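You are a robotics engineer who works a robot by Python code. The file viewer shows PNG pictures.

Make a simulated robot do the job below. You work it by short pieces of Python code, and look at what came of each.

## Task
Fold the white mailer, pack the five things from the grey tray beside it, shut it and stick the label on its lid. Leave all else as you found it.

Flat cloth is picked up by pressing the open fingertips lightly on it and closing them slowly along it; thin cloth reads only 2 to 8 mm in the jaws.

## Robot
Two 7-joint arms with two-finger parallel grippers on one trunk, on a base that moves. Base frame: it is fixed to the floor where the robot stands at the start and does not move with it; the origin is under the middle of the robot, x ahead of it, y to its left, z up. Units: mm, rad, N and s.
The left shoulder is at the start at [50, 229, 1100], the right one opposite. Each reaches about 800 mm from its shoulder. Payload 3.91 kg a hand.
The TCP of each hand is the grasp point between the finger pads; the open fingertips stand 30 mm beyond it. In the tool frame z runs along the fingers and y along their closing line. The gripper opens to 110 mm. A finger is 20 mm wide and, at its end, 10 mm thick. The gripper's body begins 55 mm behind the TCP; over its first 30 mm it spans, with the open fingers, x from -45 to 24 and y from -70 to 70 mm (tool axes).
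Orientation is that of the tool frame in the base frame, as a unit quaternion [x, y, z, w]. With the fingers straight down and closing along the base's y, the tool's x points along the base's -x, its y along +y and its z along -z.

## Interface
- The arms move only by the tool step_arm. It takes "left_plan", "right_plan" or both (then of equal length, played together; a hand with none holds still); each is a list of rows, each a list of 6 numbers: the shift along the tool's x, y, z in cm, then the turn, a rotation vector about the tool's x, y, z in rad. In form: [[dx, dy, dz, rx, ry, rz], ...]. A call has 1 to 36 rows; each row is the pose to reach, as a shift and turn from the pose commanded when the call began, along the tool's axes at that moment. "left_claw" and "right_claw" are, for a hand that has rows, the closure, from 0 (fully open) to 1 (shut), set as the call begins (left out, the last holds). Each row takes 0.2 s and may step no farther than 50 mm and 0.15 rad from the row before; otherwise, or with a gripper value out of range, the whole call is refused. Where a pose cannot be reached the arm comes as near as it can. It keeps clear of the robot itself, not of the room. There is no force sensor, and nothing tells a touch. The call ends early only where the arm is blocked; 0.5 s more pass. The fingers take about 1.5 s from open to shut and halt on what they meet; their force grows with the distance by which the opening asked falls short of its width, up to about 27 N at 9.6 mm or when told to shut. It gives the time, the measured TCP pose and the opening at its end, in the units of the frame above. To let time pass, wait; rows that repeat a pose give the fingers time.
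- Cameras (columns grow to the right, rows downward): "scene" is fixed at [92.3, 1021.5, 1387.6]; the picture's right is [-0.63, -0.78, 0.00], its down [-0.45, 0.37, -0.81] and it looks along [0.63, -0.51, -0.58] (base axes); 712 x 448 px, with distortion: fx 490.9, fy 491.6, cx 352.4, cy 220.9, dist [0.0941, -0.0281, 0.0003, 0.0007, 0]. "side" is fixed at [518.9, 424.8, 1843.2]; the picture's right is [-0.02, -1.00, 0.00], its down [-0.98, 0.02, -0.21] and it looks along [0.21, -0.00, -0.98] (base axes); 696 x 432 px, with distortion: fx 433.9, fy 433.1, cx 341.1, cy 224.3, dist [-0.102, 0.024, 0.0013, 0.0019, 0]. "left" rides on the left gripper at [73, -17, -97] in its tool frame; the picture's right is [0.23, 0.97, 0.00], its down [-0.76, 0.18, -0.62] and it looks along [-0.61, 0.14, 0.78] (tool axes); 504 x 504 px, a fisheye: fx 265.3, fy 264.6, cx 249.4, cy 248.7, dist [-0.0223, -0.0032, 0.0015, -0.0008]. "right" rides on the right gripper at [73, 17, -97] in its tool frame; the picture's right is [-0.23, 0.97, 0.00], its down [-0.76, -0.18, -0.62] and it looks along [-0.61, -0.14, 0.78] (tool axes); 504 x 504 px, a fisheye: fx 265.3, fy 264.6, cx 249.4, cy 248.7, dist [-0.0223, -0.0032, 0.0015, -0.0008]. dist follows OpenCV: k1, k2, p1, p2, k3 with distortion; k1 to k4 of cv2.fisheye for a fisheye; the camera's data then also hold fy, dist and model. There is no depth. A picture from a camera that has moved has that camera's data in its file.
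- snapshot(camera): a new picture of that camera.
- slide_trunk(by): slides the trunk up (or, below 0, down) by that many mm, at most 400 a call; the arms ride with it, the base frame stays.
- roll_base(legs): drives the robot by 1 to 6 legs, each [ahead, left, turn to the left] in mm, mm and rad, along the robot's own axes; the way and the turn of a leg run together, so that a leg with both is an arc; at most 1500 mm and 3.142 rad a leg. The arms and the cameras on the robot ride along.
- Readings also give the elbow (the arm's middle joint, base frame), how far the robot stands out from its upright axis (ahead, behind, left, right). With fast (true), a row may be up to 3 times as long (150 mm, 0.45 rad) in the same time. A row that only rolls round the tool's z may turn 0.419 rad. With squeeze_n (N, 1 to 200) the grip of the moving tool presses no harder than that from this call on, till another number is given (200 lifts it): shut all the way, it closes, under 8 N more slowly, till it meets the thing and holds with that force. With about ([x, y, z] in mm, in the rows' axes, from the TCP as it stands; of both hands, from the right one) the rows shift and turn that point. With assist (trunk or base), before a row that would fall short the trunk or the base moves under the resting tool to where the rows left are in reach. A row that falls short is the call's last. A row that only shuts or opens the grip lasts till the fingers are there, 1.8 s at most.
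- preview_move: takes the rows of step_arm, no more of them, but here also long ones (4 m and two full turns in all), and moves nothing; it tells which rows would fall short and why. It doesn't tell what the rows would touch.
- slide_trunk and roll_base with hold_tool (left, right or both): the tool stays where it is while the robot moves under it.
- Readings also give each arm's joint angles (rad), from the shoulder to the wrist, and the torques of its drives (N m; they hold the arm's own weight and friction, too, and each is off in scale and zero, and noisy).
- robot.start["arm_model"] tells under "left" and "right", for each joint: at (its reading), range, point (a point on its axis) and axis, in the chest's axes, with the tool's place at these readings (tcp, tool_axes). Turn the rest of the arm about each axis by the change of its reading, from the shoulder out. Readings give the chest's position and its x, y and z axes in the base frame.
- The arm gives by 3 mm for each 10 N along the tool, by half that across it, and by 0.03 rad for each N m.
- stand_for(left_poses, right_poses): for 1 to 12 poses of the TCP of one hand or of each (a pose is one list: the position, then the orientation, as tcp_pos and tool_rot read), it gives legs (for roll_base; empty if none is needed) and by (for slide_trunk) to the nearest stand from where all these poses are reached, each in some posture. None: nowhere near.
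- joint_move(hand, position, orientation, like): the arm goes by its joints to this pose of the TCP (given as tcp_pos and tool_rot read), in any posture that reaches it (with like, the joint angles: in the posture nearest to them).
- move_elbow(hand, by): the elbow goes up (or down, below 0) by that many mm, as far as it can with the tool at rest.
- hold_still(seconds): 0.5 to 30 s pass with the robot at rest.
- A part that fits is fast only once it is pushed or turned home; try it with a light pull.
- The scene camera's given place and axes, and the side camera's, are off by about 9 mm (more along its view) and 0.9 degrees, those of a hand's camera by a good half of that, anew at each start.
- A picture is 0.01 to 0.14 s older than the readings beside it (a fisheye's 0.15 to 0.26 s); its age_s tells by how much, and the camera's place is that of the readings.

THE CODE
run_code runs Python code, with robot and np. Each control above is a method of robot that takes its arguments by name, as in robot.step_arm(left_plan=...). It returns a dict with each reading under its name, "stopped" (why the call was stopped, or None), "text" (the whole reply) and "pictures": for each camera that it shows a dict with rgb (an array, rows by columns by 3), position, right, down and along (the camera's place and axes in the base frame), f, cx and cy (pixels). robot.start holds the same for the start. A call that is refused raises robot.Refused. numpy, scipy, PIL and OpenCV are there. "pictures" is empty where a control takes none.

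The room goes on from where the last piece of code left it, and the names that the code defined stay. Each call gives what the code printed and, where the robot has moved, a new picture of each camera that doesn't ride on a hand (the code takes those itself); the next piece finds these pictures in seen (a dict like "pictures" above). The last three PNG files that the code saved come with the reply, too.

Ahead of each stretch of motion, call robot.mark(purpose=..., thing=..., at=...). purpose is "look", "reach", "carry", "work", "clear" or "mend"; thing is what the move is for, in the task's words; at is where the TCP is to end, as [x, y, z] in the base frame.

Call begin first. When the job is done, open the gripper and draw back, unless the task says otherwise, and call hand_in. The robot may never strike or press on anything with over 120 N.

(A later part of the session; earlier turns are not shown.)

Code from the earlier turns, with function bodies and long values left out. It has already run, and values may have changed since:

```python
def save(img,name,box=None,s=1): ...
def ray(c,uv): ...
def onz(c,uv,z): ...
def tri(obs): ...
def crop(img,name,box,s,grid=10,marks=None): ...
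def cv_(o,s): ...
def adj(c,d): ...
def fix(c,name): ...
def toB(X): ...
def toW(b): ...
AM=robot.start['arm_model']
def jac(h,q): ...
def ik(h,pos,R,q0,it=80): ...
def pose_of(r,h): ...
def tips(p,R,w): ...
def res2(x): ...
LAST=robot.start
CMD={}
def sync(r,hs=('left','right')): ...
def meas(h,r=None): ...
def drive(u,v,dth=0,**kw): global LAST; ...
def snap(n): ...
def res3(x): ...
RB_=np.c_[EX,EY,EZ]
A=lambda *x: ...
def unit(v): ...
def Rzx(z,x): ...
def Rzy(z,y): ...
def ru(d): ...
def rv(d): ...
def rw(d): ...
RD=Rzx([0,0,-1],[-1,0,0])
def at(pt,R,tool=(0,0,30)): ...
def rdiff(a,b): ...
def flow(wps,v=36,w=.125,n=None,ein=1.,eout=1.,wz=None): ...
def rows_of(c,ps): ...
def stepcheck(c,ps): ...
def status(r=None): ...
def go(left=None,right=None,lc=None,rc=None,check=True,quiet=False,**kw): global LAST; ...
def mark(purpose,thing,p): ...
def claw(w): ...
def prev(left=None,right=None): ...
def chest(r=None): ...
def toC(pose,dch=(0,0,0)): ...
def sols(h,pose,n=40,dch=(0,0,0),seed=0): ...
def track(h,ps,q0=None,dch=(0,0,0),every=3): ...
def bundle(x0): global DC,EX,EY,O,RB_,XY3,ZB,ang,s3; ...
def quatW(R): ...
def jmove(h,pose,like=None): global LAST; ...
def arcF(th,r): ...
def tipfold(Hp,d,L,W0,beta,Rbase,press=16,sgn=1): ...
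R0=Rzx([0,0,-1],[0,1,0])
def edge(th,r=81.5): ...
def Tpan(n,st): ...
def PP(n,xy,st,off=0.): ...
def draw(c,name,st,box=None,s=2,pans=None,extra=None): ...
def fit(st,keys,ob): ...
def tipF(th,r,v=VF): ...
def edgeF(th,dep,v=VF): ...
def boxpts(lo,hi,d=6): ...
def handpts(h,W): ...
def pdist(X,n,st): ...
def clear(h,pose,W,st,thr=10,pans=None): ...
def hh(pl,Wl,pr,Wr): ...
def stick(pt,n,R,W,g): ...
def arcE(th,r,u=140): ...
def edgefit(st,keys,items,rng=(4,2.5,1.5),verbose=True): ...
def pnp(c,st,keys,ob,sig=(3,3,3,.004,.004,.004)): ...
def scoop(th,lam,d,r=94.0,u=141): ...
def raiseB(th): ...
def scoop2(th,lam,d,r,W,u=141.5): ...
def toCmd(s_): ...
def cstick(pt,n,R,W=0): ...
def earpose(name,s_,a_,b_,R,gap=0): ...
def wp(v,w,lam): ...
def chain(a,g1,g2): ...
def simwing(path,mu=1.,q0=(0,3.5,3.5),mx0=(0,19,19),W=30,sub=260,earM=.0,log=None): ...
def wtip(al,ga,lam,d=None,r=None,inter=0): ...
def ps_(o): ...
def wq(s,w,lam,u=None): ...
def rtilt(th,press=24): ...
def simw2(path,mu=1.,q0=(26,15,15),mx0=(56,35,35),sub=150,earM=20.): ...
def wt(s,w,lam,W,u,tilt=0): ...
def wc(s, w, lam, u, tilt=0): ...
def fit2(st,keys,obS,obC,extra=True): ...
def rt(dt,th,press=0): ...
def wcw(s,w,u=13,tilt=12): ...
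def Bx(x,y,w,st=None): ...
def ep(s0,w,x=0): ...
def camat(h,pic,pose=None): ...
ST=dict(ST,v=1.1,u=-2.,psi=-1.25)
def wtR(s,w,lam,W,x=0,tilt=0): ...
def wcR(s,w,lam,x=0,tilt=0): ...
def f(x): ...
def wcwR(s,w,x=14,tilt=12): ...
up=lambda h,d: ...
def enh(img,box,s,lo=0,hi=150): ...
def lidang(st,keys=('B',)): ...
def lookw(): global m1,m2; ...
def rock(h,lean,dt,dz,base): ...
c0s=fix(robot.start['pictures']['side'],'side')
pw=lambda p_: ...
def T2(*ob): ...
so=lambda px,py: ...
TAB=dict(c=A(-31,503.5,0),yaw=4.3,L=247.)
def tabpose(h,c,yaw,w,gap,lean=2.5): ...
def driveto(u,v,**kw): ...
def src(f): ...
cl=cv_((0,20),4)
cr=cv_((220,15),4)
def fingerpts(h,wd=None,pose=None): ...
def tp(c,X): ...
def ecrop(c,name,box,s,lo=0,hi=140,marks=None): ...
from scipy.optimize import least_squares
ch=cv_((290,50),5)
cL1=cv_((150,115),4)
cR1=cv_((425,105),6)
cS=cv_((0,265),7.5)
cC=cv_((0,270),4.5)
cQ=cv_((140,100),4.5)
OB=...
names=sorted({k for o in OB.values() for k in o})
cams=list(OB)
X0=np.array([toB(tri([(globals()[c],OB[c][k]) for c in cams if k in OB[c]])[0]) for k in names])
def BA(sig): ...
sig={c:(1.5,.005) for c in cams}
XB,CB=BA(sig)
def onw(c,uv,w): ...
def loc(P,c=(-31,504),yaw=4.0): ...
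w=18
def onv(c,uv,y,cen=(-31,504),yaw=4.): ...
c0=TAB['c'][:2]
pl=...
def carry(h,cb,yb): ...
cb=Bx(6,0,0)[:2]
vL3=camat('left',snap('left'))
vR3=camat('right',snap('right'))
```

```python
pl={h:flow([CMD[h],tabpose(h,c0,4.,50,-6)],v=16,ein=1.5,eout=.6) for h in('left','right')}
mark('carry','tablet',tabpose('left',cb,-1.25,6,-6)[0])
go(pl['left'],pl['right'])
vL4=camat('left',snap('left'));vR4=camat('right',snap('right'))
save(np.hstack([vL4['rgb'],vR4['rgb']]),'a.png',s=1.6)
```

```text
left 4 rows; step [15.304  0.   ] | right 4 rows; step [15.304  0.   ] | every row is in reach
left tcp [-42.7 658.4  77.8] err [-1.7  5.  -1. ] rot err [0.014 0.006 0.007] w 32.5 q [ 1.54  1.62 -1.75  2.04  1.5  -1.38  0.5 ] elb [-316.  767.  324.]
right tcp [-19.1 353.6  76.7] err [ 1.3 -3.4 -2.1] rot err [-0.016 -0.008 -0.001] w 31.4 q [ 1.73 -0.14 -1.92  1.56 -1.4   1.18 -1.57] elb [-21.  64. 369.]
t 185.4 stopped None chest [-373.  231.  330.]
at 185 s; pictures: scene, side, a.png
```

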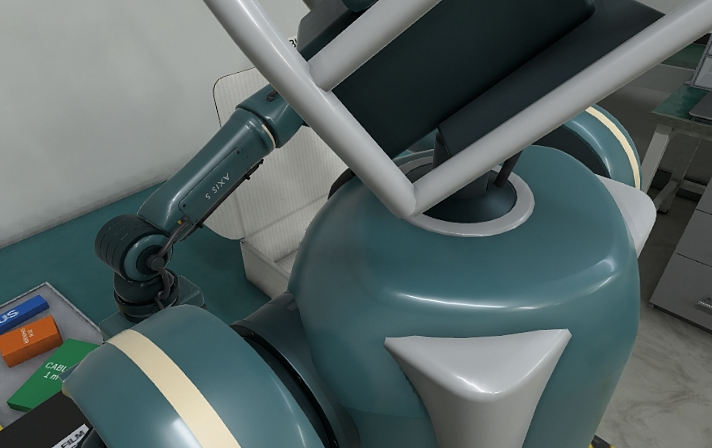

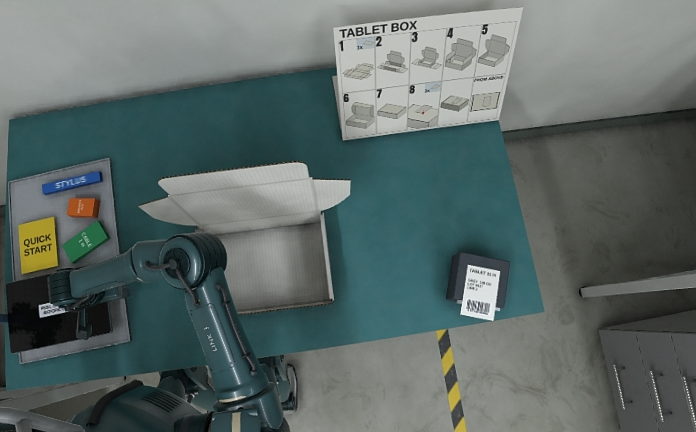

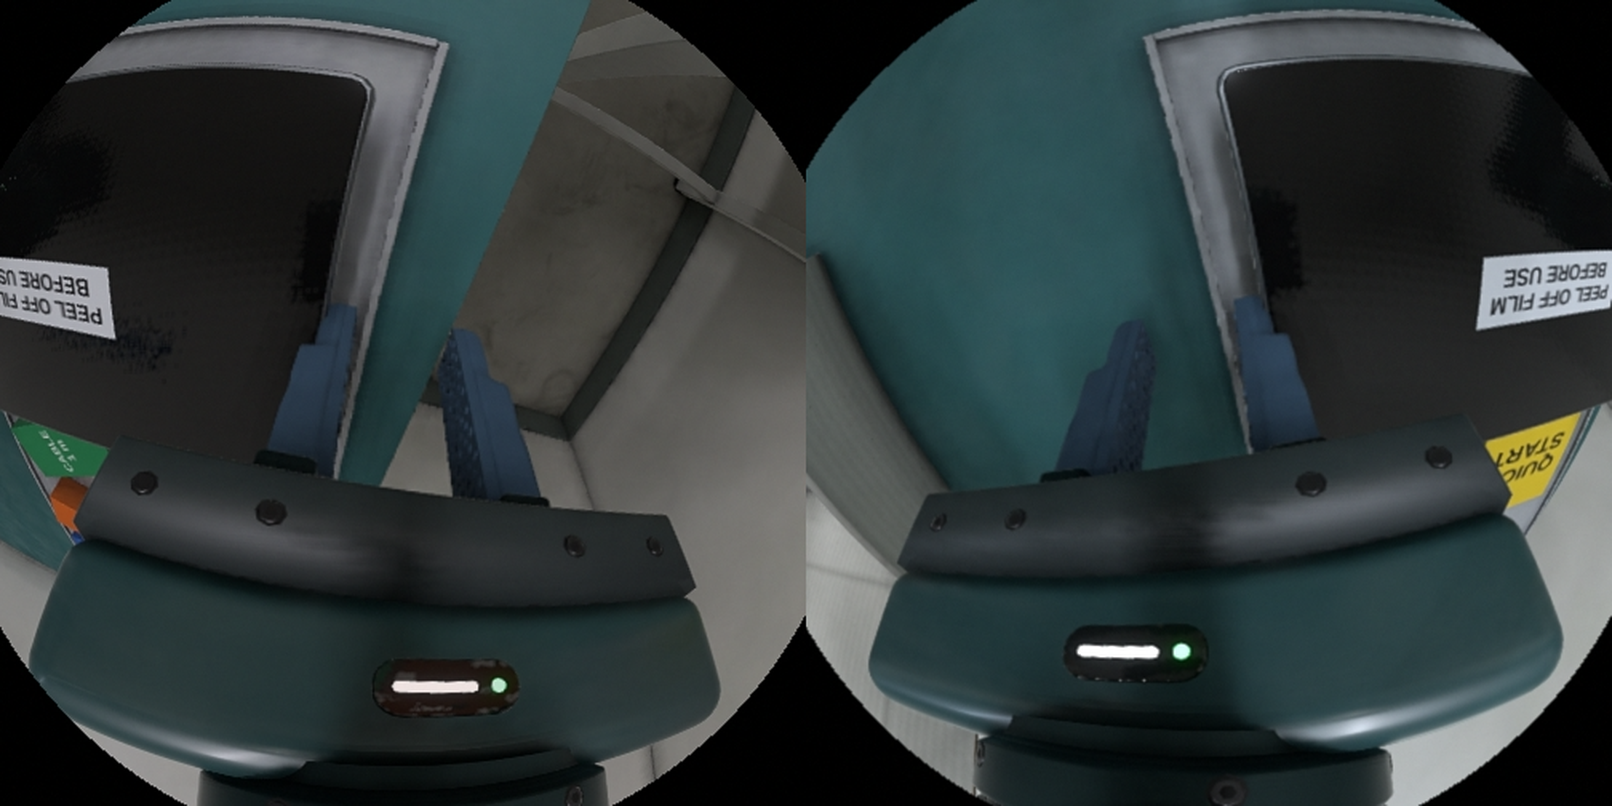

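```python
def carry(h,cb,yb):
    return [CMD[h],tabpose(h,(-30,490),3.8,85,-6.3),tabpose(h,(-27,430),3.1,111,-6.5),tabpose(h,(-20,330),2.1,116,-6.5),tabpose(h,(cb[0]-7,70),yb+.5,114,-6.5),tabpose(h,cb,yb,104,-6)]
pl={h:flow(carry(h,cb,-1.25),v=24,ein=2,eout=2) for h in('left','right')}
print([len(p) for p in pl.values()])
go(pl['left'],pl['right'])
vL5=camat('left',snap('left'));vR5=camat('right',snap('right'))
save(np.hstack([vL5['rgb'],vR5['rgb']]),'a.png',s=1.8)
```

```text
[25, 25]
left 25 rows; step [24.075  0.005] | right 25 rows; step [24.041  0.005] | every row is in reach
left tcp [  5.7 154.6 128.6] err [-1.5  5.1 -4.2] rot err [0.026 0.008 0.006] w 32.1 q [ 1.63  0.05 -1.66  1.63  1.64 -1.46  1.56] elb [-13. 458. 343.]
right tcp [  -0.9 -151.9  128.8] err [-1.7 -4.3 -4. ] rot err [-0.016 -0.003 -0.002] w 31.0 q [ 2.05  1.43 -2.12  2.02 -1.52  1.46 -2.55] elb [-261. -304.  344.]
t 190.8 stopped None chest [-372.  231.  327.]
at 191 s; pictures: scene, side, a.png
```

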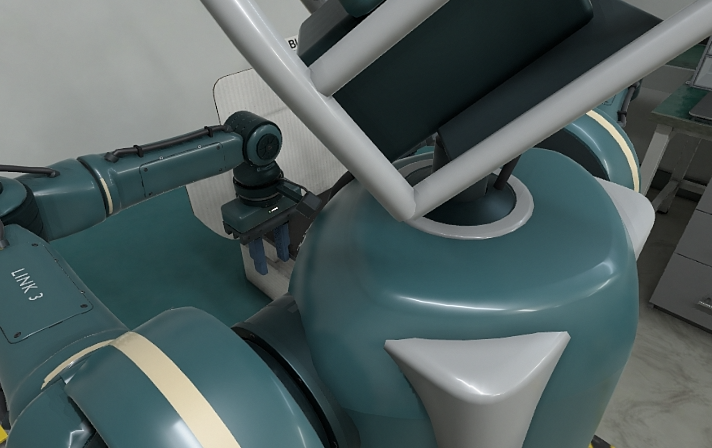

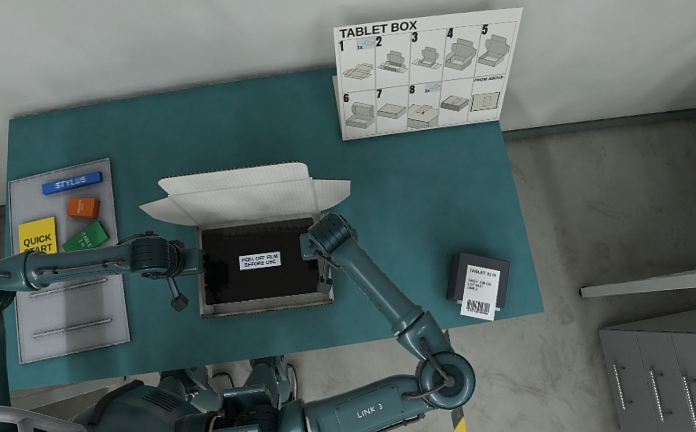

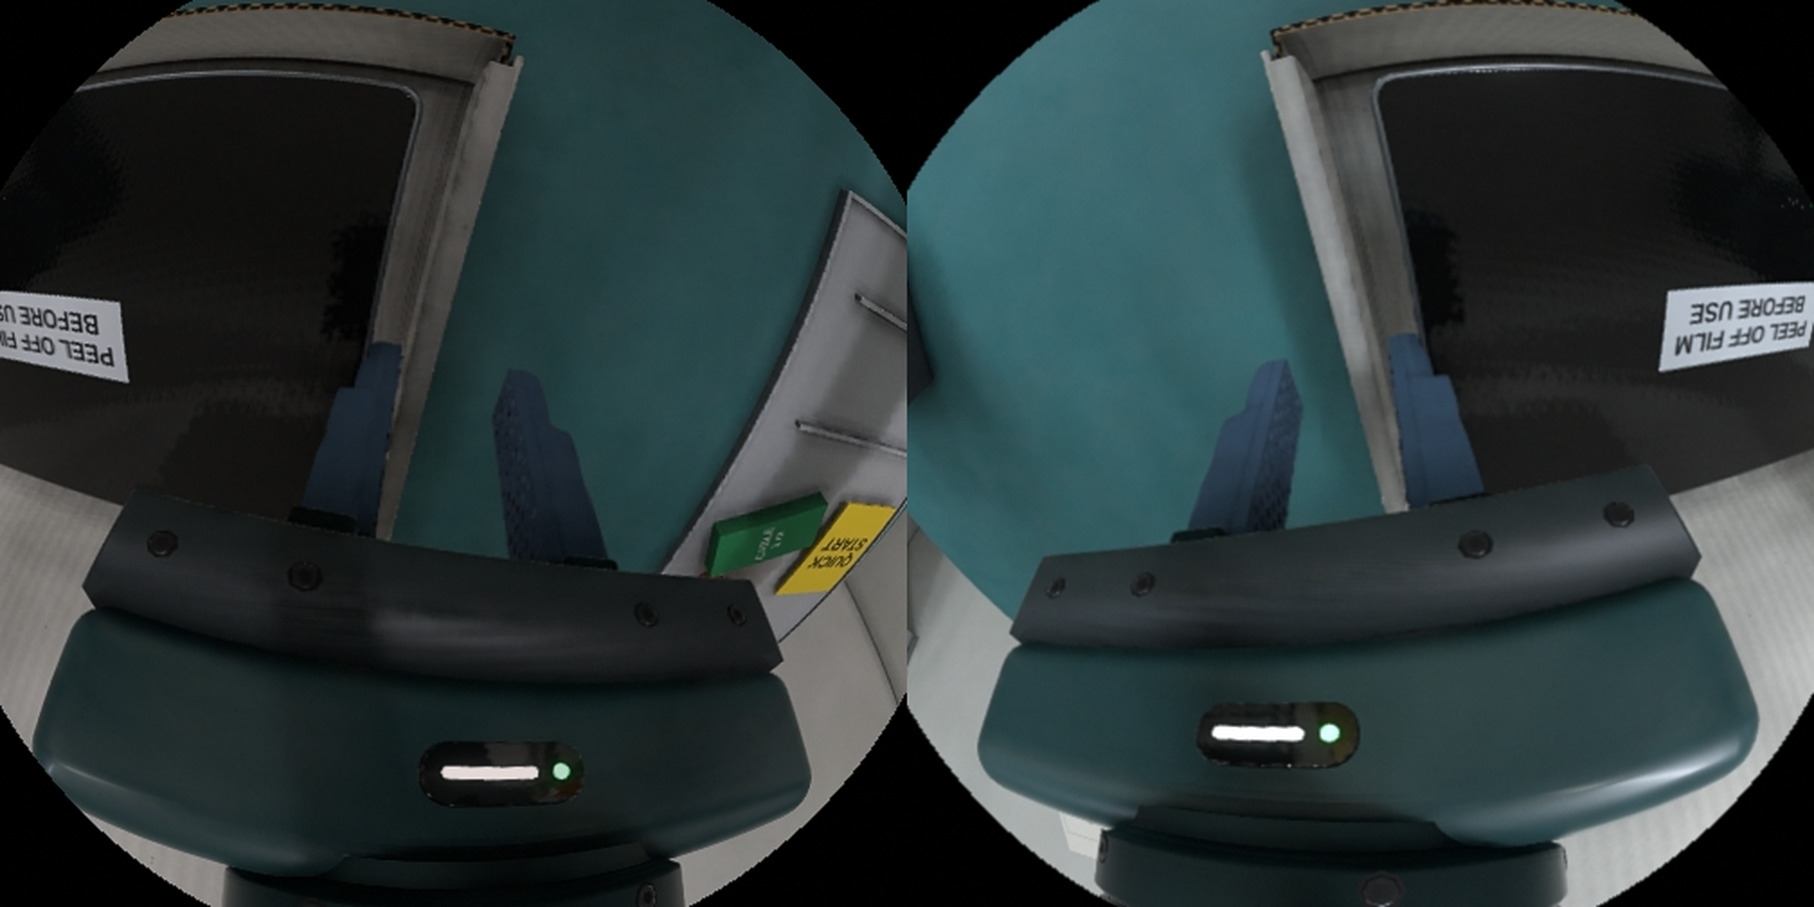

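```python
ecrop(vL5,'a.png',(190,10,310,310),3.4,hi=170)
ecrop(vR5,'b.png',(180,10,300,310),3.4,hi=170)
```

```text
at 191 s; pictures: a.png, b.png
```

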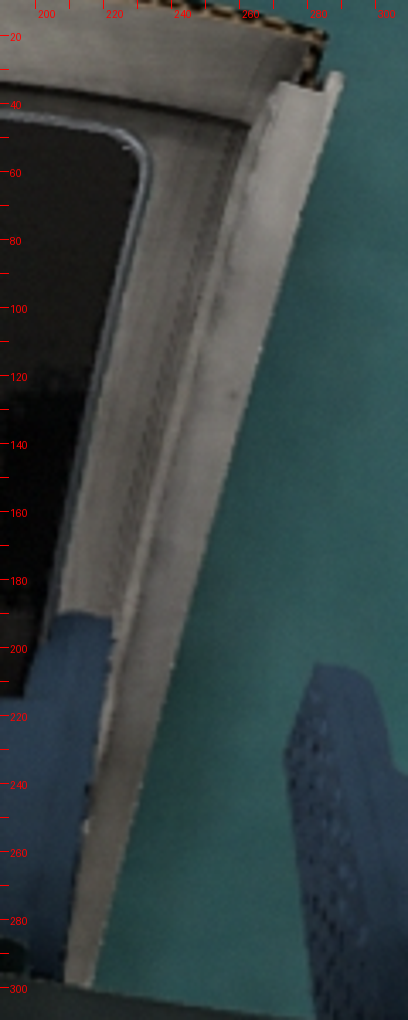

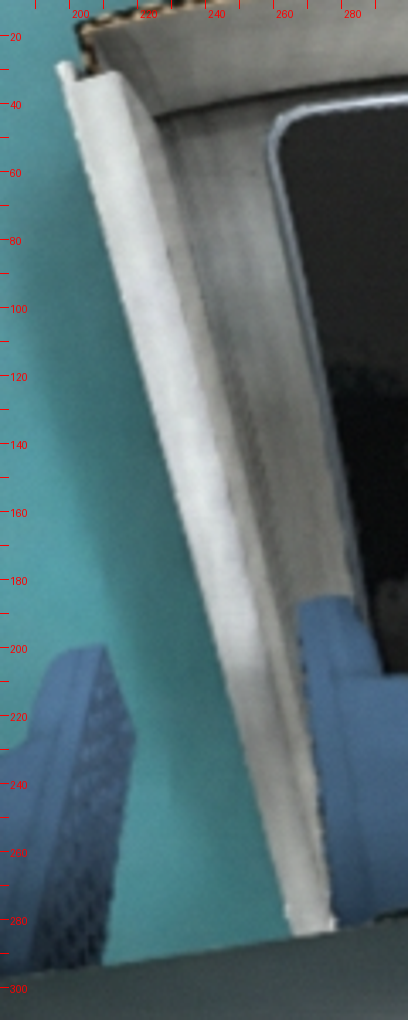

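```python
a_=cv_((190,10),3.4);b_=cv_((180,10),3.4)
mL=camat('left',snap('left'),pose=meas('left'));mR=camat('right',snap('right'),pose=meas('right'))
def bl(P): return (rw(-ST['psi'])@(P-A(ST['u'],ST['v'],0))).round(1)
wt=104-4+9
print('floor/front L',bl(onw(mL,a_(100,97),3)),bl(onw(mL,a_(245,125),3)),'R',bl(onw(mR,b_(160,119),3)),bl(onw(mR,b_(380,80),3)))
print('tablet front L',bl(onw(mL,a_(20,113),wt)),'R',bl(onw(mR,b_(380,95),wt)))
print('tablet side L',bl(onw(mL,a_(110,350),wt)),'R',bl(onw(mR,b_(310,370),wt)))
print('wall outer L',bl(onw(mL,a_(262,350),88)),bl(onw(mL,a_(95,985),88)),'R',bl(onw(mR,b_(140,370),88)),bl(onw(mR,b_(288,920),88)))
print('wall inner L',bl(onw(mL,a_(280,84),88)),bl(onw(mL,a_(140,600),88)),'R',bl(onw(mR,b_(120,72),88)),bl(onw(mR,b_(255,600),88)))
```

```text
floor/front L [-94.1 105.6   3. ] [-93.9 139.7   3. ] R [ -95.5 -140.7    3. ] [-95.8 -88.5   3. ]
tablet front L [-78.3 112.2 109. ] R [ -80.6 -111.2  109. ]
tablet side L [-48.3 130.1 109. ] R [ -44.5 -127.6  109. ]
wall outer L [-49.9 150.7  88. ] [ 94.5 150.   88. ] R [ -46.3 -151.5   88. ] [  74.2 -152.    88. ]
wall inner L [-92.1 142.7  88. ] [ -3.7 141.8  88. ] R [ -94.4 -142.6   88. ] [  -2.8 -143.    88. ]
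at 191 s; pictures: none, as the robot has not moved
```

```python
cb=Bx(7.5,-1.7,0)[:2]
pl={h:flow([CMD[h],tabpose(h,cb,-1.25,92,-6),tabpose(h,cb,-1.25,40,-6,lean=2.2),tabpose(h,cb,-1.25,9,-6,lean=2)],v=18,ein=1,eout=2.5) for h in('left','right')}
go(pl['left'],pl['right'])
vL6=camat('left',snap('left'));vR6=camat('right',snap('right'))
save(np.hstack([vL6['rgb'],vR6['rgb']]),'a.png',s=1.8)
```

```text
left 8 rows; step [16.588  0.002] | right 8 rows; step [16.589  0.002] | every row is in reach
left tcp [  6.9 152.6  36.3] err [-1.8  5.1 -1.7] rot err [0.017 0.007 0.006] w 32.5 q [ 1.48  0.03 -1.8   1.57  1.48 -1.32  1.54] elb [-17. 449. 293.]
right tcp [   3.5 -154.8   35.7] err [ 1.3 -5.7 -2.3] rot err [-0.007 -0.001 -0.002] w 31.6 q [ 1.82  1.36 -2.2   1.95 -1.65  1.18 -2.53] elb [-241. -298.  335.]
t 192.8 stopped None chest [-371.  231.  328.]
at 193 s; pictures: scene, side, a.png
```

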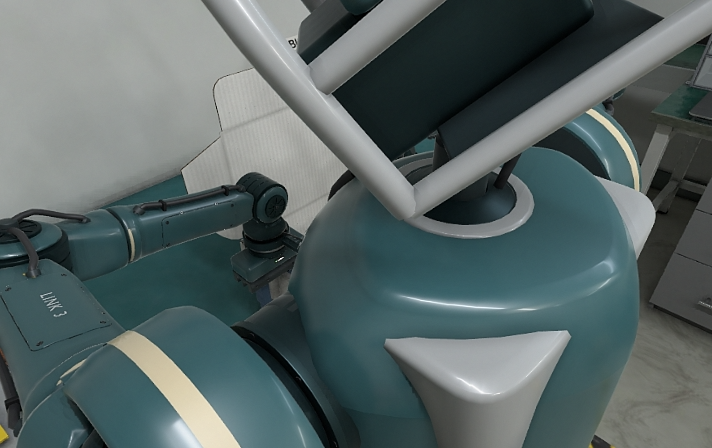

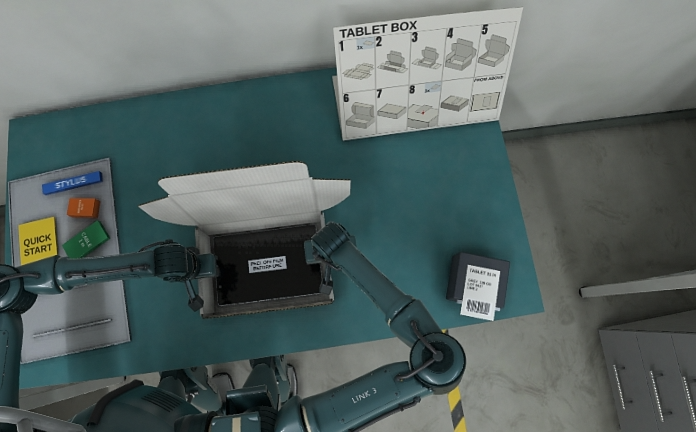

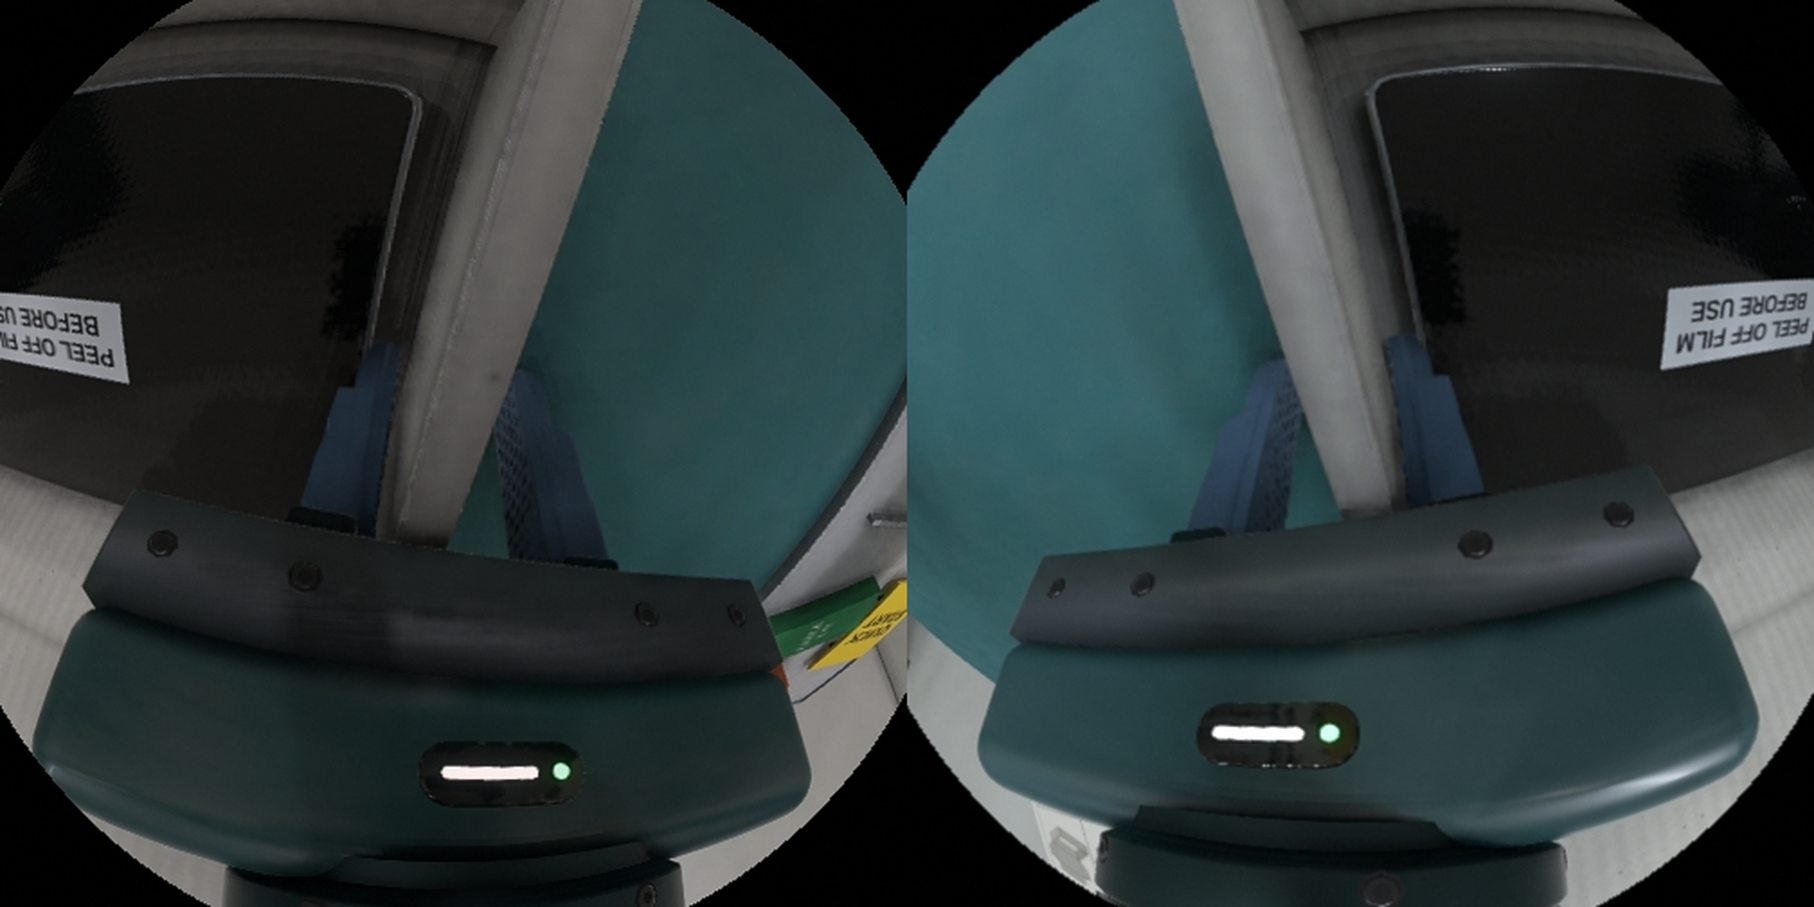

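```python
pl={h:[tabpose(h,cb,-1.25,w_,g,lean=l) for w_,g,l in((7,-4.5,1.8),(6.3,-2,1.3),(6.3,0,.8),(6.5,2.2,.2))] for h in('left','right')}
go(pl['left'],pl['right'])
vL7=camat('left',snap('left'));vR7=camat('right',snap('right'))
save(np.hstack([vL7['rgb'],vR7['rgb']]),'a.png',s=1.6)
cs=fix(snap('side'),'side');cc=fix(snap('scene'),'scene')
ecrop(c0s,'b.png',(5,160,125,280),8.5,hi=220)
```

```text
left 4 rows; step [2.361 0.01 ] | right 4 rows; step [2.361 0.01 ] | every row is in reach
left tcp [  5.6 153.9  35.8] err [-3.2 -0.9 -0.6] rot err [0.   0.01 0.  ] w 34.7 q [ 1.48  0.02 -1.8   1.56  1.49 -1.34  1.54] elb [-13. 446. 296.]
right tcp [   3.4 -156.6   35.8] err [ 1.3 -0.2 -0.6] rot err [ 0.002 -0.008  0.002] w 33.9 q [ 1.82  1.36 -2.2   1.96 -1.67  1.19 -2.53] elb [-239. -297.  340.]
t 194.7 stopped None chest [-371.  231.  328.]
at 195 s; pictures: scene, side, a.png, b.png
```

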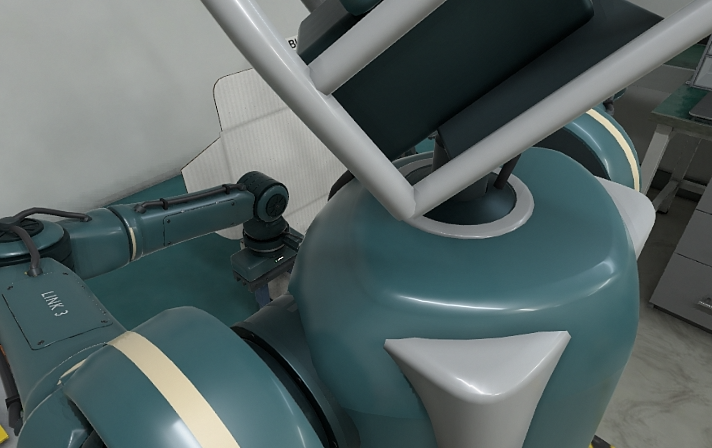

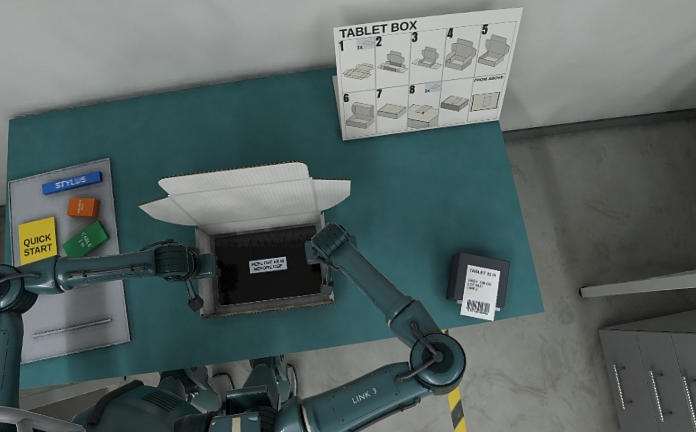

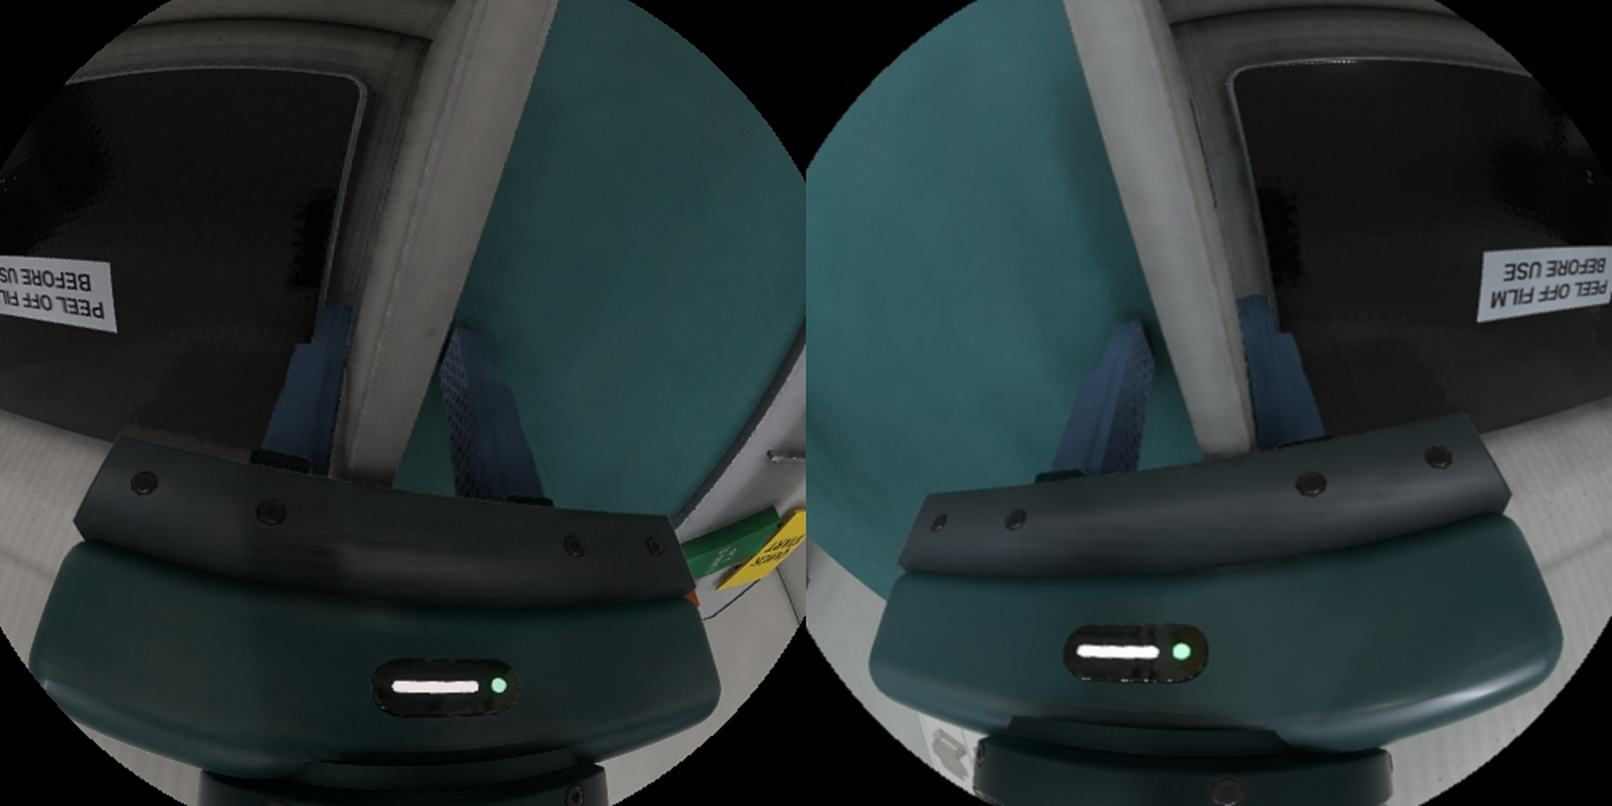

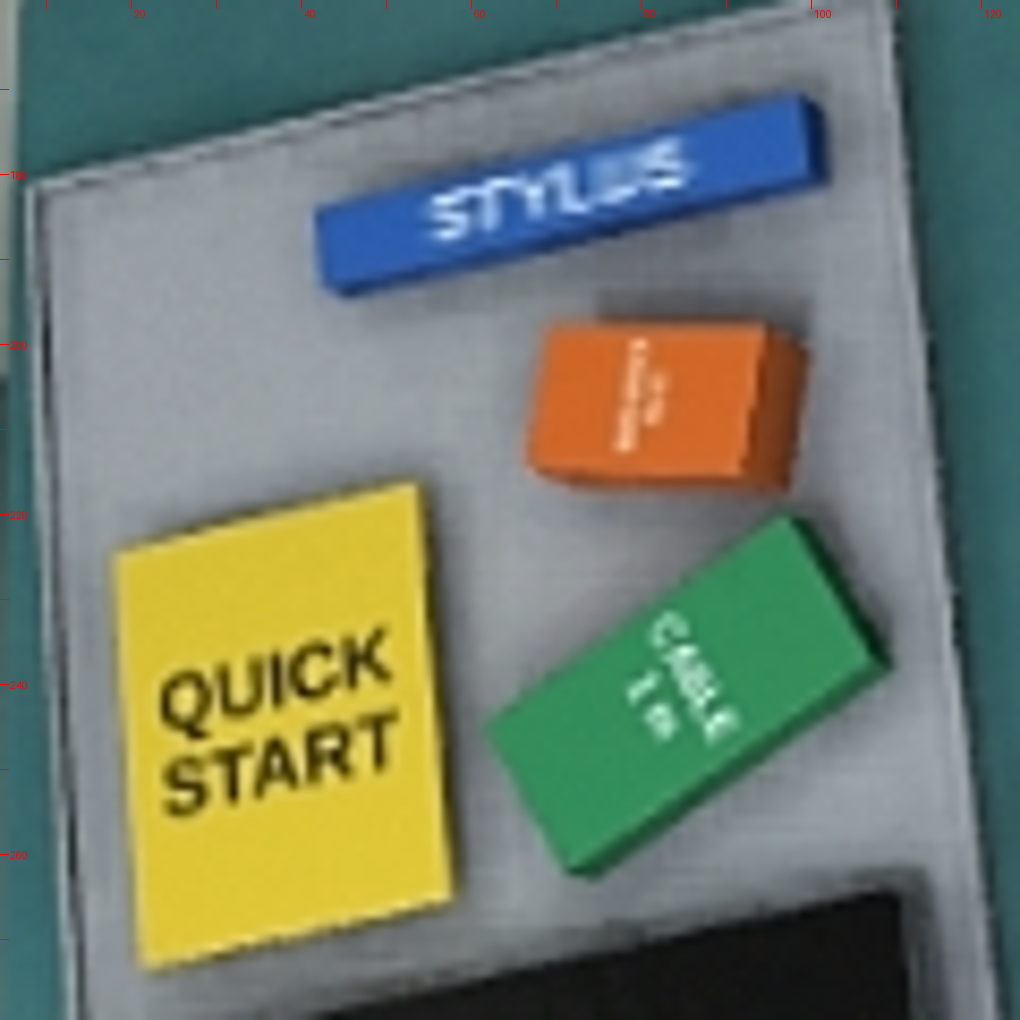

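```python
s_=cv_((5,160),8.5);S,C=CB['c0s'],CB['c0c']
for n,a,b in[('sty BR',(800,92),(177,110)),('sty FR',(808,177),(213,148)),('sty FR bot',(829,186),(221,171)),('ch BR',(766,321),(233,201)),('ch FR',(742,472),(252,259)),('ch FL',(524,468),(12,385)),('ch FR bot',(790,493),(284,331)),
             ('cab far',(789,511),(307,306)),('cab right',(876,660),(450,340)),('cab near',(568,872),(190,636)),('cab left',(484,731),(30,592)),('cab near bot',(583,880),(206,663))]:
    print(n,T2((S,s_(*a)),(C,cC(*b))))
def rect(P):
    P=np.array(P);c=P.mean(0);e1=(P[1]-P[0]+P[2]-P[3])/2;e2=(P[0]-P[3]+P[1]-P[2])/2
    return dict(c=c.round(1),across=round(np.linalg.norm(e1),1),deep=round(np.linalg.norm(e2),1),yaw1=round(np.degrees(np.arctan2(e1[0],-e1[1])),1),yaw2=round(np.degrees(np.arctan2(e2[1],e2[0])),1))
IT={}
for n,ps,w in[('stylus',[(313,208),(800,92),(808,177),(322,285)],19),('charger',[(548,324),(766,321),(742,472),(524,468)],31),('cable',[(484,731),(789,511),(876,660),(568,872)],17),('quick',[(112,555),(418,481),(455,901),(140,973)],11)]:
    IT[n]=rect([onw(S,s_(*p),w) for p in ps]);print(n,IT[n])
print('tray BL,BR',onw(S,s_(22,185),6.5),onw(C,cC(209,52),6.5))
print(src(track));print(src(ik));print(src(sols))
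```

```text
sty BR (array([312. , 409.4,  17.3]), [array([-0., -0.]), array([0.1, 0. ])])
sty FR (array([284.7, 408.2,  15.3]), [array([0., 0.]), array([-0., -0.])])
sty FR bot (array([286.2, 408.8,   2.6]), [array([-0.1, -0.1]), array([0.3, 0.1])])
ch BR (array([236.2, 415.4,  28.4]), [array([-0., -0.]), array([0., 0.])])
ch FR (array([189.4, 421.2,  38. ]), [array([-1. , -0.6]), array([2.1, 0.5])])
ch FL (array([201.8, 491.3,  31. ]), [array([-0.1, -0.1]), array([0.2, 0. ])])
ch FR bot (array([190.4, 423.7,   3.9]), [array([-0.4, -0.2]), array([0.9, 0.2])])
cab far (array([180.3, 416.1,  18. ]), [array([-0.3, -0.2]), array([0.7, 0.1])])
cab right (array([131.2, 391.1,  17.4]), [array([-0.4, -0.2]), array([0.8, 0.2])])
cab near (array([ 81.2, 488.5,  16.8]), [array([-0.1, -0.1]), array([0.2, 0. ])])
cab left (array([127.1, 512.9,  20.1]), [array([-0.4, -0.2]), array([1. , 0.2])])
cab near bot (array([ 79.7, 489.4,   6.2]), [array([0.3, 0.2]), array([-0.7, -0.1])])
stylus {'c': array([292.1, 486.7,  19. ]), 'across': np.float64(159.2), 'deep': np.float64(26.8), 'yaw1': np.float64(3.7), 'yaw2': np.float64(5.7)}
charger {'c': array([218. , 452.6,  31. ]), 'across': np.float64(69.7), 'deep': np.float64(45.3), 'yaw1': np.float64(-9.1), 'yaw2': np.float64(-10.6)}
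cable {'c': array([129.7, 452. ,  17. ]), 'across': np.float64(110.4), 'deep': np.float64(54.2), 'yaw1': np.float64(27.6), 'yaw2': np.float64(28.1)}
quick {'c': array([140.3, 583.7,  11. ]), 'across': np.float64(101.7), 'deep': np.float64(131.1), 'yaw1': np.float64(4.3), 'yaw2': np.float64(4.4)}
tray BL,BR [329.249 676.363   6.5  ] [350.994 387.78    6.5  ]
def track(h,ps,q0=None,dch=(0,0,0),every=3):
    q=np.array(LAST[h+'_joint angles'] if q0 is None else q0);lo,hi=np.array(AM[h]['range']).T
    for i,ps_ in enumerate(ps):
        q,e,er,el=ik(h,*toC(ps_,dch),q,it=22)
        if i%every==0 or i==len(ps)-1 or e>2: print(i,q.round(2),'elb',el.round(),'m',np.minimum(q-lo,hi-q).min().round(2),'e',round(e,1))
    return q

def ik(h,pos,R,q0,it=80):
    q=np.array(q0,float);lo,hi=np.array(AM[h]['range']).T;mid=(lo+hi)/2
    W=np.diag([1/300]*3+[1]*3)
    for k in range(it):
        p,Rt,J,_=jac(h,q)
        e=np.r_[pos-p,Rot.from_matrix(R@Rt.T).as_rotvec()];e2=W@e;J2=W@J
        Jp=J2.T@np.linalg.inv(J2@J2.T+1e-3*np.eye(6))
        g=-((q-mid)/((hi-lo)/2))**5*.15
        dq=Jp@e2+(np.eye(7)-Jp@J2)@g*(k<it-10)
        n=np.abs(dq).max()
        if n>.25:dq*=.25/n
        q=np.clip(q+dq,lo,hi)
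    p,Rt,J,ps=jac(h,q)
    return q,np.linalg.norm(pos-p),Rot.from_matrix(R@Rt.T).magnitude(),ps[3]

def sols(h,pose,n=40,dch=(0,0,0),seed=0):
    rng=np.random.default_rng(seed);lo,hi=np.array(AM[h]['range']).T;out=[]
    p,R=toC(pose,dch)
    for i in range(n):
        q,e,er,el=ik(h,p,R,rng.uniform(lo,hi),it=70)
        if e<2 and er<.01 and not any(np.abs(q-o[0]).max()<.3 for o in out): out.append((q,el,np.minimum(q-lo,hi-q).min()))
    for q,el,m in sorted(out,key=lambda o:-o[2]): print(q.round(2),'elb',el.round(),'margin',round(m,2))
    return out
at 195 s; pictures: none, as the robot has not moved
```

```python
ST.update(tuck=0,dL=0,dR=0,eFL=90,eBL=90,eFR=90,eBR=90,oL=90,sL=90,iL=90,oR=90,sR=90,iR=90)
def stphi(phi,st=None,**k): st=st or ST;return dict(st,lid=180-st['B']-phi,**k)
def lidpose(h,st,s,y,off,G,beta=35,cam=1,dphi=0):
    """pad-tip centre of the finger on the lid's inner side at lid coords (s,|y|,off)"""
    g=1 if h=='left' else -1;T_=Tpan('lid',st);ex,ey,ez=T_[:3,:3].T;b=np.radians(beta)
    zt=-np.sin(b)*ex-g*np.cos(b)*ey;xt=cam*(-np.cos(b)*ex+g*np.sin(b)*ey)
    R=np.c_[xt,np.cross(zt,xt),zt]
    return (PP('lid',(182.5+s,g*y),st,off)-30*zt-G/2*ez,R)
def trk(h,ps,q0,base,dz=0):
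    q=np.array(q0);lo,hi=np.array(AM[h]['range']).T;ch_=toB(LAST['chest position']);dch=(base[0]-ch_[0],base[1]-ch_[1],dz);mm=9;ee=0
    for p in ps:
        q,e,er,el=ik(h,*toC(p,dch),q,it=22);mm=min(mm,np.minimum(q-lo,hi-q).min());ee=max(ee,e)
    return q,round(mm,2),round(ee,1),el.round()
qL0=LAST['left_joint angles'];qR0=LAST['right_joint angles']
for base in[(-440,60),(-480,40),(-410,80)]:
  for cam in(1,-1):
    for h,q0 in(('left',qL0),('right',qR0)):
        g=1 if h=='left' else -1
        w0=[at(A(-20,g*230,150),RD),lidpose(h,ST,150,190,-14,24,cam=cam),lidpose(h,ST,150,140,42,24,cam=cam),lidpose(h,ST,150,114,22,24,cam=cam)]
        w1=[lidpose(h,stphi(p),150,114,22,24,cam=cam) for p in((95,75,55,35,18) if h=='left' else(95,75,55))]
        q,m,e,el=trk(h,flow(w0),q0,base);q2,m2,e2,el2=trk(h,flow(w1),q,base)
        print(base,cam,h,q.round(2),m,e,'|',q2.round(2),m2,e2,el2)
```

```text
(-440, 60) 1 left [ 1.25  0.5  -0.87  1.26  1.94 -1.45 -0.86] 0.42 0.0 | [ 0.29  1.02 -0.82  2.29  0.82 -0.21 -1.25] 0.19 0.0 [ 113.  486. -163.]
(-440, 60) 1 right [ 1.02  0.46 -0.24  1.25 -1.54  1.89 -3.  ] 0.0 0.6 | [ 0.36  0.68  0.04  2.08 -1.57  1.43 -3.  ] 0.0 0.5 [ 153. -425. -218.]
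(-440, 60) -1 left [ 1.31  0.54 -0.99  1.26  2.03 -1.39  2.26] 0.33 0.0 | [ 0.23  0.99 -0.75  2.29  0.94 -0.25  1.75] 0.19 0.0 [ 106.  480. -174.]
(-440, 60) -1 right [ 1.55  0.85 -1.42  1.24 -0.72  1.37 -1.15] 0.27 0.0 | [ 1.16  1.37 -1.2   2.08 -0.96  0.68 -1.52] 0.43 0.0 [ 126. -529.  -25.]
(-480, 40) 1 left [ 1.33  0.42 -0.87  0.98  1.93 -1.54 -1.01] 0.29 0.0 | [ 0.37  1.01 -0.8   2.16  1.42 -0.22 -1.8 ] 0.33 0.0 [ 126.  485. -159.]
(-480, 40) 1 right [ 1.16  0.41 -0.38  1.01 -1.54  1.82 -3.  ] 0.0 1.5 | [ 0.52  0.72 -0.18  1.96 -1.57  1.3  -3.  ] 0.0 0.5 [ 183. -432. -194.]
(-480, 40) -1 left [ 1.35  0.44 -0.93  0.98  1.98 -1.52  2.12] 0.17 0.0 | [ 0.39  1.03 -0.83  2.16  1.42 -0.2   1.36] 0.33 0.0 [ 129.  487. -155.]
(-480, 40) -1 right [ 1.55  0.68 -1.4   1.   -0.74  1.42 -1.2 ] 0.09 1.3 | [ 1.2   1.21 -1.2   1.95 -1.04  0.71 -1.45] 0.56 0.0 [ 170. -513.  -39.]
(-410, 80) 1 left [ 1.21  0.54 -0.87  1.43  1.92 -1.38 -0.75] 0.48 0.0 | [ 0.22  0.98 -0.83  2.38  0.47 -0.27 -0.98] 0.09 0.0 [ 103.  479. -177.]
(-410, 80) 1 right [ 0.93  0.49 -0.12  1.38 -1.53  1.97 -3.  ] 0.0 6.1 | [ 0.26  0.59  0.23  2.16 -1.56  1.58 -3.  ] 0.0 0.5 [ 135. -407. -240.]
(-410, 80) -1 left [ 1.3   0.59 -1.04  1.43  2.04 -1.3   2.35] 0.4 0.0 | [ 0.08  0.89 -0.66  2.38  0.75 -0.35  1.81] 0.09 0.0 [  81.  462. -203.]
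(-410, 80) -1 right [ 1.54  0.97 -1.41  1.38 -0.71  1.36 -1.14] 0.29 0.0 | [ 1.14  1.51 -1.2   2.16 -0.85  0.67 -1.63] 0.36 0.0 [  88. -537.  -10.]
at 195 s; pictures: none, as the robot has not moved
```

```python
psi=ST['psi']
upL=tabpose('left',cb,-1.25,104,2.2,lean=.2);upR=tabpose('right',cb,-1.25,104,2.2,lean=.2)
Rq=rw(4.3)@RD;qc=A(140.3,583.9,0)
toQ=[CMD['left'],upL,at(A(15,215,128),rw(0)@RD),at(A(110,500,105),rw(3.5)@RD),at(qc+A(0,0,55),Rq)]
Rp=rw(psi)@RD
back=[at(qc+A(0,0,5),Rq),at(qc+A(-3,-8,50),Rq),at(A(70,450,112),rw(3)@RD),at(A(12,300,120),rw(1)@RD),at(Bx(12,110,118),Rp),at(Bx(20,62,92),Rp),at(Bx(22,62,14),Rp)]
prev(flow(toQ+back))
q=trk('left',flow(toQ+back),qL0,(-372,230));print(q)
for t in(8,12,16):
    Rs=rw(4)@rv(-t)@R0
    print(t,trk('left',flow([at(Bx(22,62,110),Rp),at(A(100,380,130),rw(-45)@RD),at(A(292,487,60),Rs),at(A(292,487,5),Rs)]),q[0],(-372,230)))
for base in[(-450,55),(-435,60)]:
  for t in(0,10,15,20):
    print(base,t,'charger',trk('left',flow([at(Bx(0,0,120),Rp),at(A(100,380,130),RD),at(A(218,453,8),rw(-9.5)@rv(-t)@RD)]),qL0,base)[:3],'cable',trk('left',flow([at(Bx(0,0,120),Rp),at(A(130,452,6),rw(27.8)@ru(0)@rv(-t)@R0)]),qL0,base)[:3])
  print('place',trk('left',flow([at(Bx(0,100,120),Rp),at(Bx(-7,-51,110),R0),at(Bx(-7,-51,14),R0)]),qL0,base)[:3],trk('left',flow([at(Bx(0,100,120),Rp),at(Bx(-61,-10,110),R0),at(Bx(-61,-10,14),R0)]),qL0,base)[:3])
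```

```text
left 38 rows; step [35.898  0.012] | every row is in reach
(array([ 1.384, -0.277, -1.671,  1.155,  1.425, -1.455,  1.426]), np.float64(0.12), np.float64(0.0), array([337., 125., -56.]))
8 (array([ 1.349,  0.34 , -1.422,  0.613,  1.342, -1.311, -1.225]), np.float64(0.19), np.float64(0.0), array([342., 314., -63.]))
12 (array([ 1.331,  0.422, -1.431,  0.781,  1.298, -1.255, -1.127]), np.float64(0.19), np.float64(0.0), array([333., 338., -66.]))
16 (array([ 1.313,  0.485, -1.433,  0.911,  1.241, -1.2  , -1.045]), np.float64(0.19), np.float64(0.0), array([325., 356., -70.]))
(-450, 55) 0 charger (array([ 1.386,  0.4  , -1.439,  0.285,  1.456, -1.411, -0.286]), np.float64(0.14), np.float64(36.7)) cable (array([ 1.331,  0.746, -1.459,  0.911,  1.463, -1.422, -0.924]), np.float64(0.5), np.float64(0.0))
(-450, 55) 10 charger (array([ 1.387,  0.312, -1.305,  0.053,  1.428, -1.247, -0.451]), np.float64(0.02), np.float64(3.9)) cable (array([ 1.297,  0.863, -1.457,  1.179,  1.312, -1.296, -0.743]), np.float64(0.5), np.float64(0.0))
(-450, 55) 15 charger (array([ 1.315,  0.552, -1.316,  0.526,  1.417, -1.186, -0.222]), np.float64(0.42), np.float64(0.0)) cable (array([ 1.278,  0.908, -1.457,  1.287,  1.221, -1.242, -0.655]), np.float64(0.5), np.float64(0.0))
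(-450, 55) 20 charger (array([ 1.271,  0.661, -1.308,  0.725,  1.404, -1.098, -0.134]), np.float64(0.42), np.float64(0.0)) cable (array([ 1.256,  0.945, -1.46 ,  1.38 ,  1.119, -1.193, -0.566]), np.float64(0.5), np.float64(0.0))
place (array([ 1.41 , -0.097, -1.674,  1.226,  1.449, -1.436, -0.233]), np.float64(0.3), np.float64(0.0)) (array([ 1.451,  0.071, -1.736,  1.591,  1.445, -1.401, -0.032]), np.float64(0.47), np.float64(0.0))
(-435, 60) 0 charger (array([ 1.398,  0.303, -1.434,  0.088,  1.469, -1.403, -0.386]), np.float64(0.05), np.float64(19.9)) cable (array([ 1.326,  0.806, -1.473,  1.035,  1.466, -1.416, -0.859]), np.float64(0.51), np.float64(0.0))
(-435, 60) 10 charger (array([ 1.335,  0.539, -1.358,  0.523,  1.427, -1.269, -0.2  ]), np.float64(0.43), np.float64(0.0)) cable (array([ 1.293,  0.91 , -1.468,  1.277,  1.305, -1.297, -0.689]), np.float64(0.5), np.float64(0.0))
(-435, 60) 15 charger (array([ 1.296,  0.653, -1.348,  0.733,  1.414, -1.184, -0.108]), np.float64(0.43), np.float64(0.0)) cable (array([ 1.274,  0.95 , -1.469,  1.376,  1.21 , -1.245, -0.604]), np.float64(0.5), np.float64(0.0))
(-435, 60) 20 charger (array([ 1.257,  0.737, -1.334,  0.879,  1.394, -1.092, -0.045]), np.float64(0.43), np.float64(0.0)) cable (array([ 1.252,  0.984, -1.471,  1.464,  1.105, -1.2  , -0.517]), np.float64(0.5), np.float64(0.0))
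place (array([ 1.414, -0.1  , -1.684,  1.274,  1.448, -1.433, -0.181]), np.float64(0.3), np.float64(0.0)) (array([ 1.454,  0.058, -1.745,  1.629,  1.442, -1.398,  0.019]), np.float64(0.46), np.float64(0.0))
at 195 s; pictures: scene, side
```

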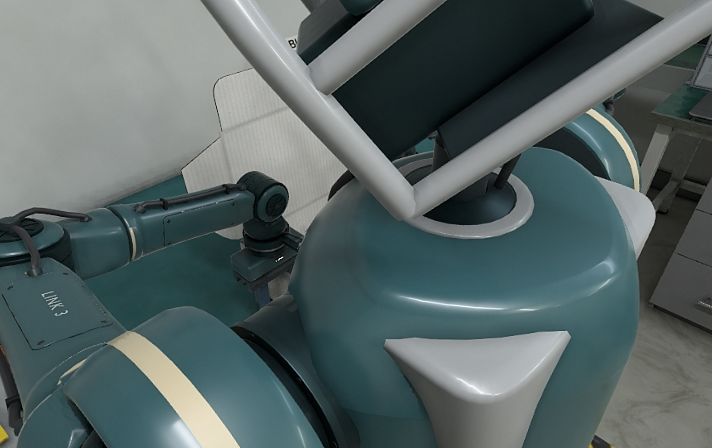

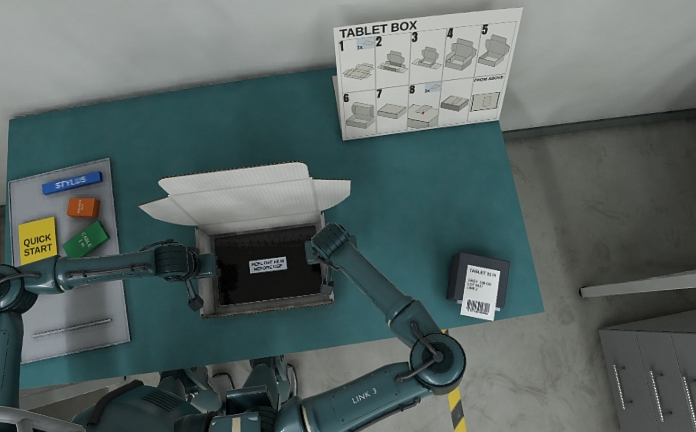

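```python
pl={h:flow([CMD[h],tabpose(h,cb,-1.25,w_,2.2,lean=.2)],v=32,ein=1.2,eout=e_) for h,w_,e_ in(('left',108,.3),('right',125,.8))}
mark('clear','tablet',pl['left'][-1][0])
go(pl['left'],pl['right'],quiet=True)
pL=flow([CMD['left'],at(A(14,215,122),RD),at(A(112,505,92),rw(3.5)@RD),at(qc+A(0,0,40),Rq)],v=42,ein=.6,eout=1.5)
mark('reach','quick-start guide',at(qc+A(0,0,5),Rq)[0])
go(pL,lc=0)
vQ=camat('left',snap('left'))
def rectpts(c,L,W,yaw,w): return [A(c[0],c[1],w)+rw(yaw)@A(a*L/2,b*W/2,0) for a,b in((-1,-1),(-1,1),(1,1),(1,-1))]
def outline(P,n=12): return np.vstack([a+(b-a)*np.linspace(0,1,n)[:,None] for a,b in zip(P,P[1:]+P[:1])])
crop(vQ['rgb'],'a.png',(90,70,420,330),3.3,marks=np.vstack([tp(vQ,outline(rectpts(qc,131.1,101.7,4.3,11))),tp(vQ,fingerpts('left'))]))
```

```text
left 5 rows; step [23.727  0.   ] | right 5 rows; step [31.025  0.   ] | every row is in reach
left 13 rows; step [40.078  0.013] | every row is in reach
left tcp [138.7 584.6  69.5] err [-1.6  0.7 -0.5] rot err [-0.002  0.006 -0.006] w 109.6 q [ 1.52  0.96 -1.73  1.44  1.57 -1.37  0.55] elb [-130.  703.  320.]
right tcp [   0.9 -158.5  155.1] err [-1.1 -2.1  0.2] rot err [ 0.002 -0.008  0.002] w 33.4 q [ 2.    1.44 -2.    2.02 -1.52  1.54 -2.56] elb [-264. -304.  350.]
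t 199.1 stopped None chest [-373.  230.  332.]
at 199 s; pictures: scene, side, a.png
```

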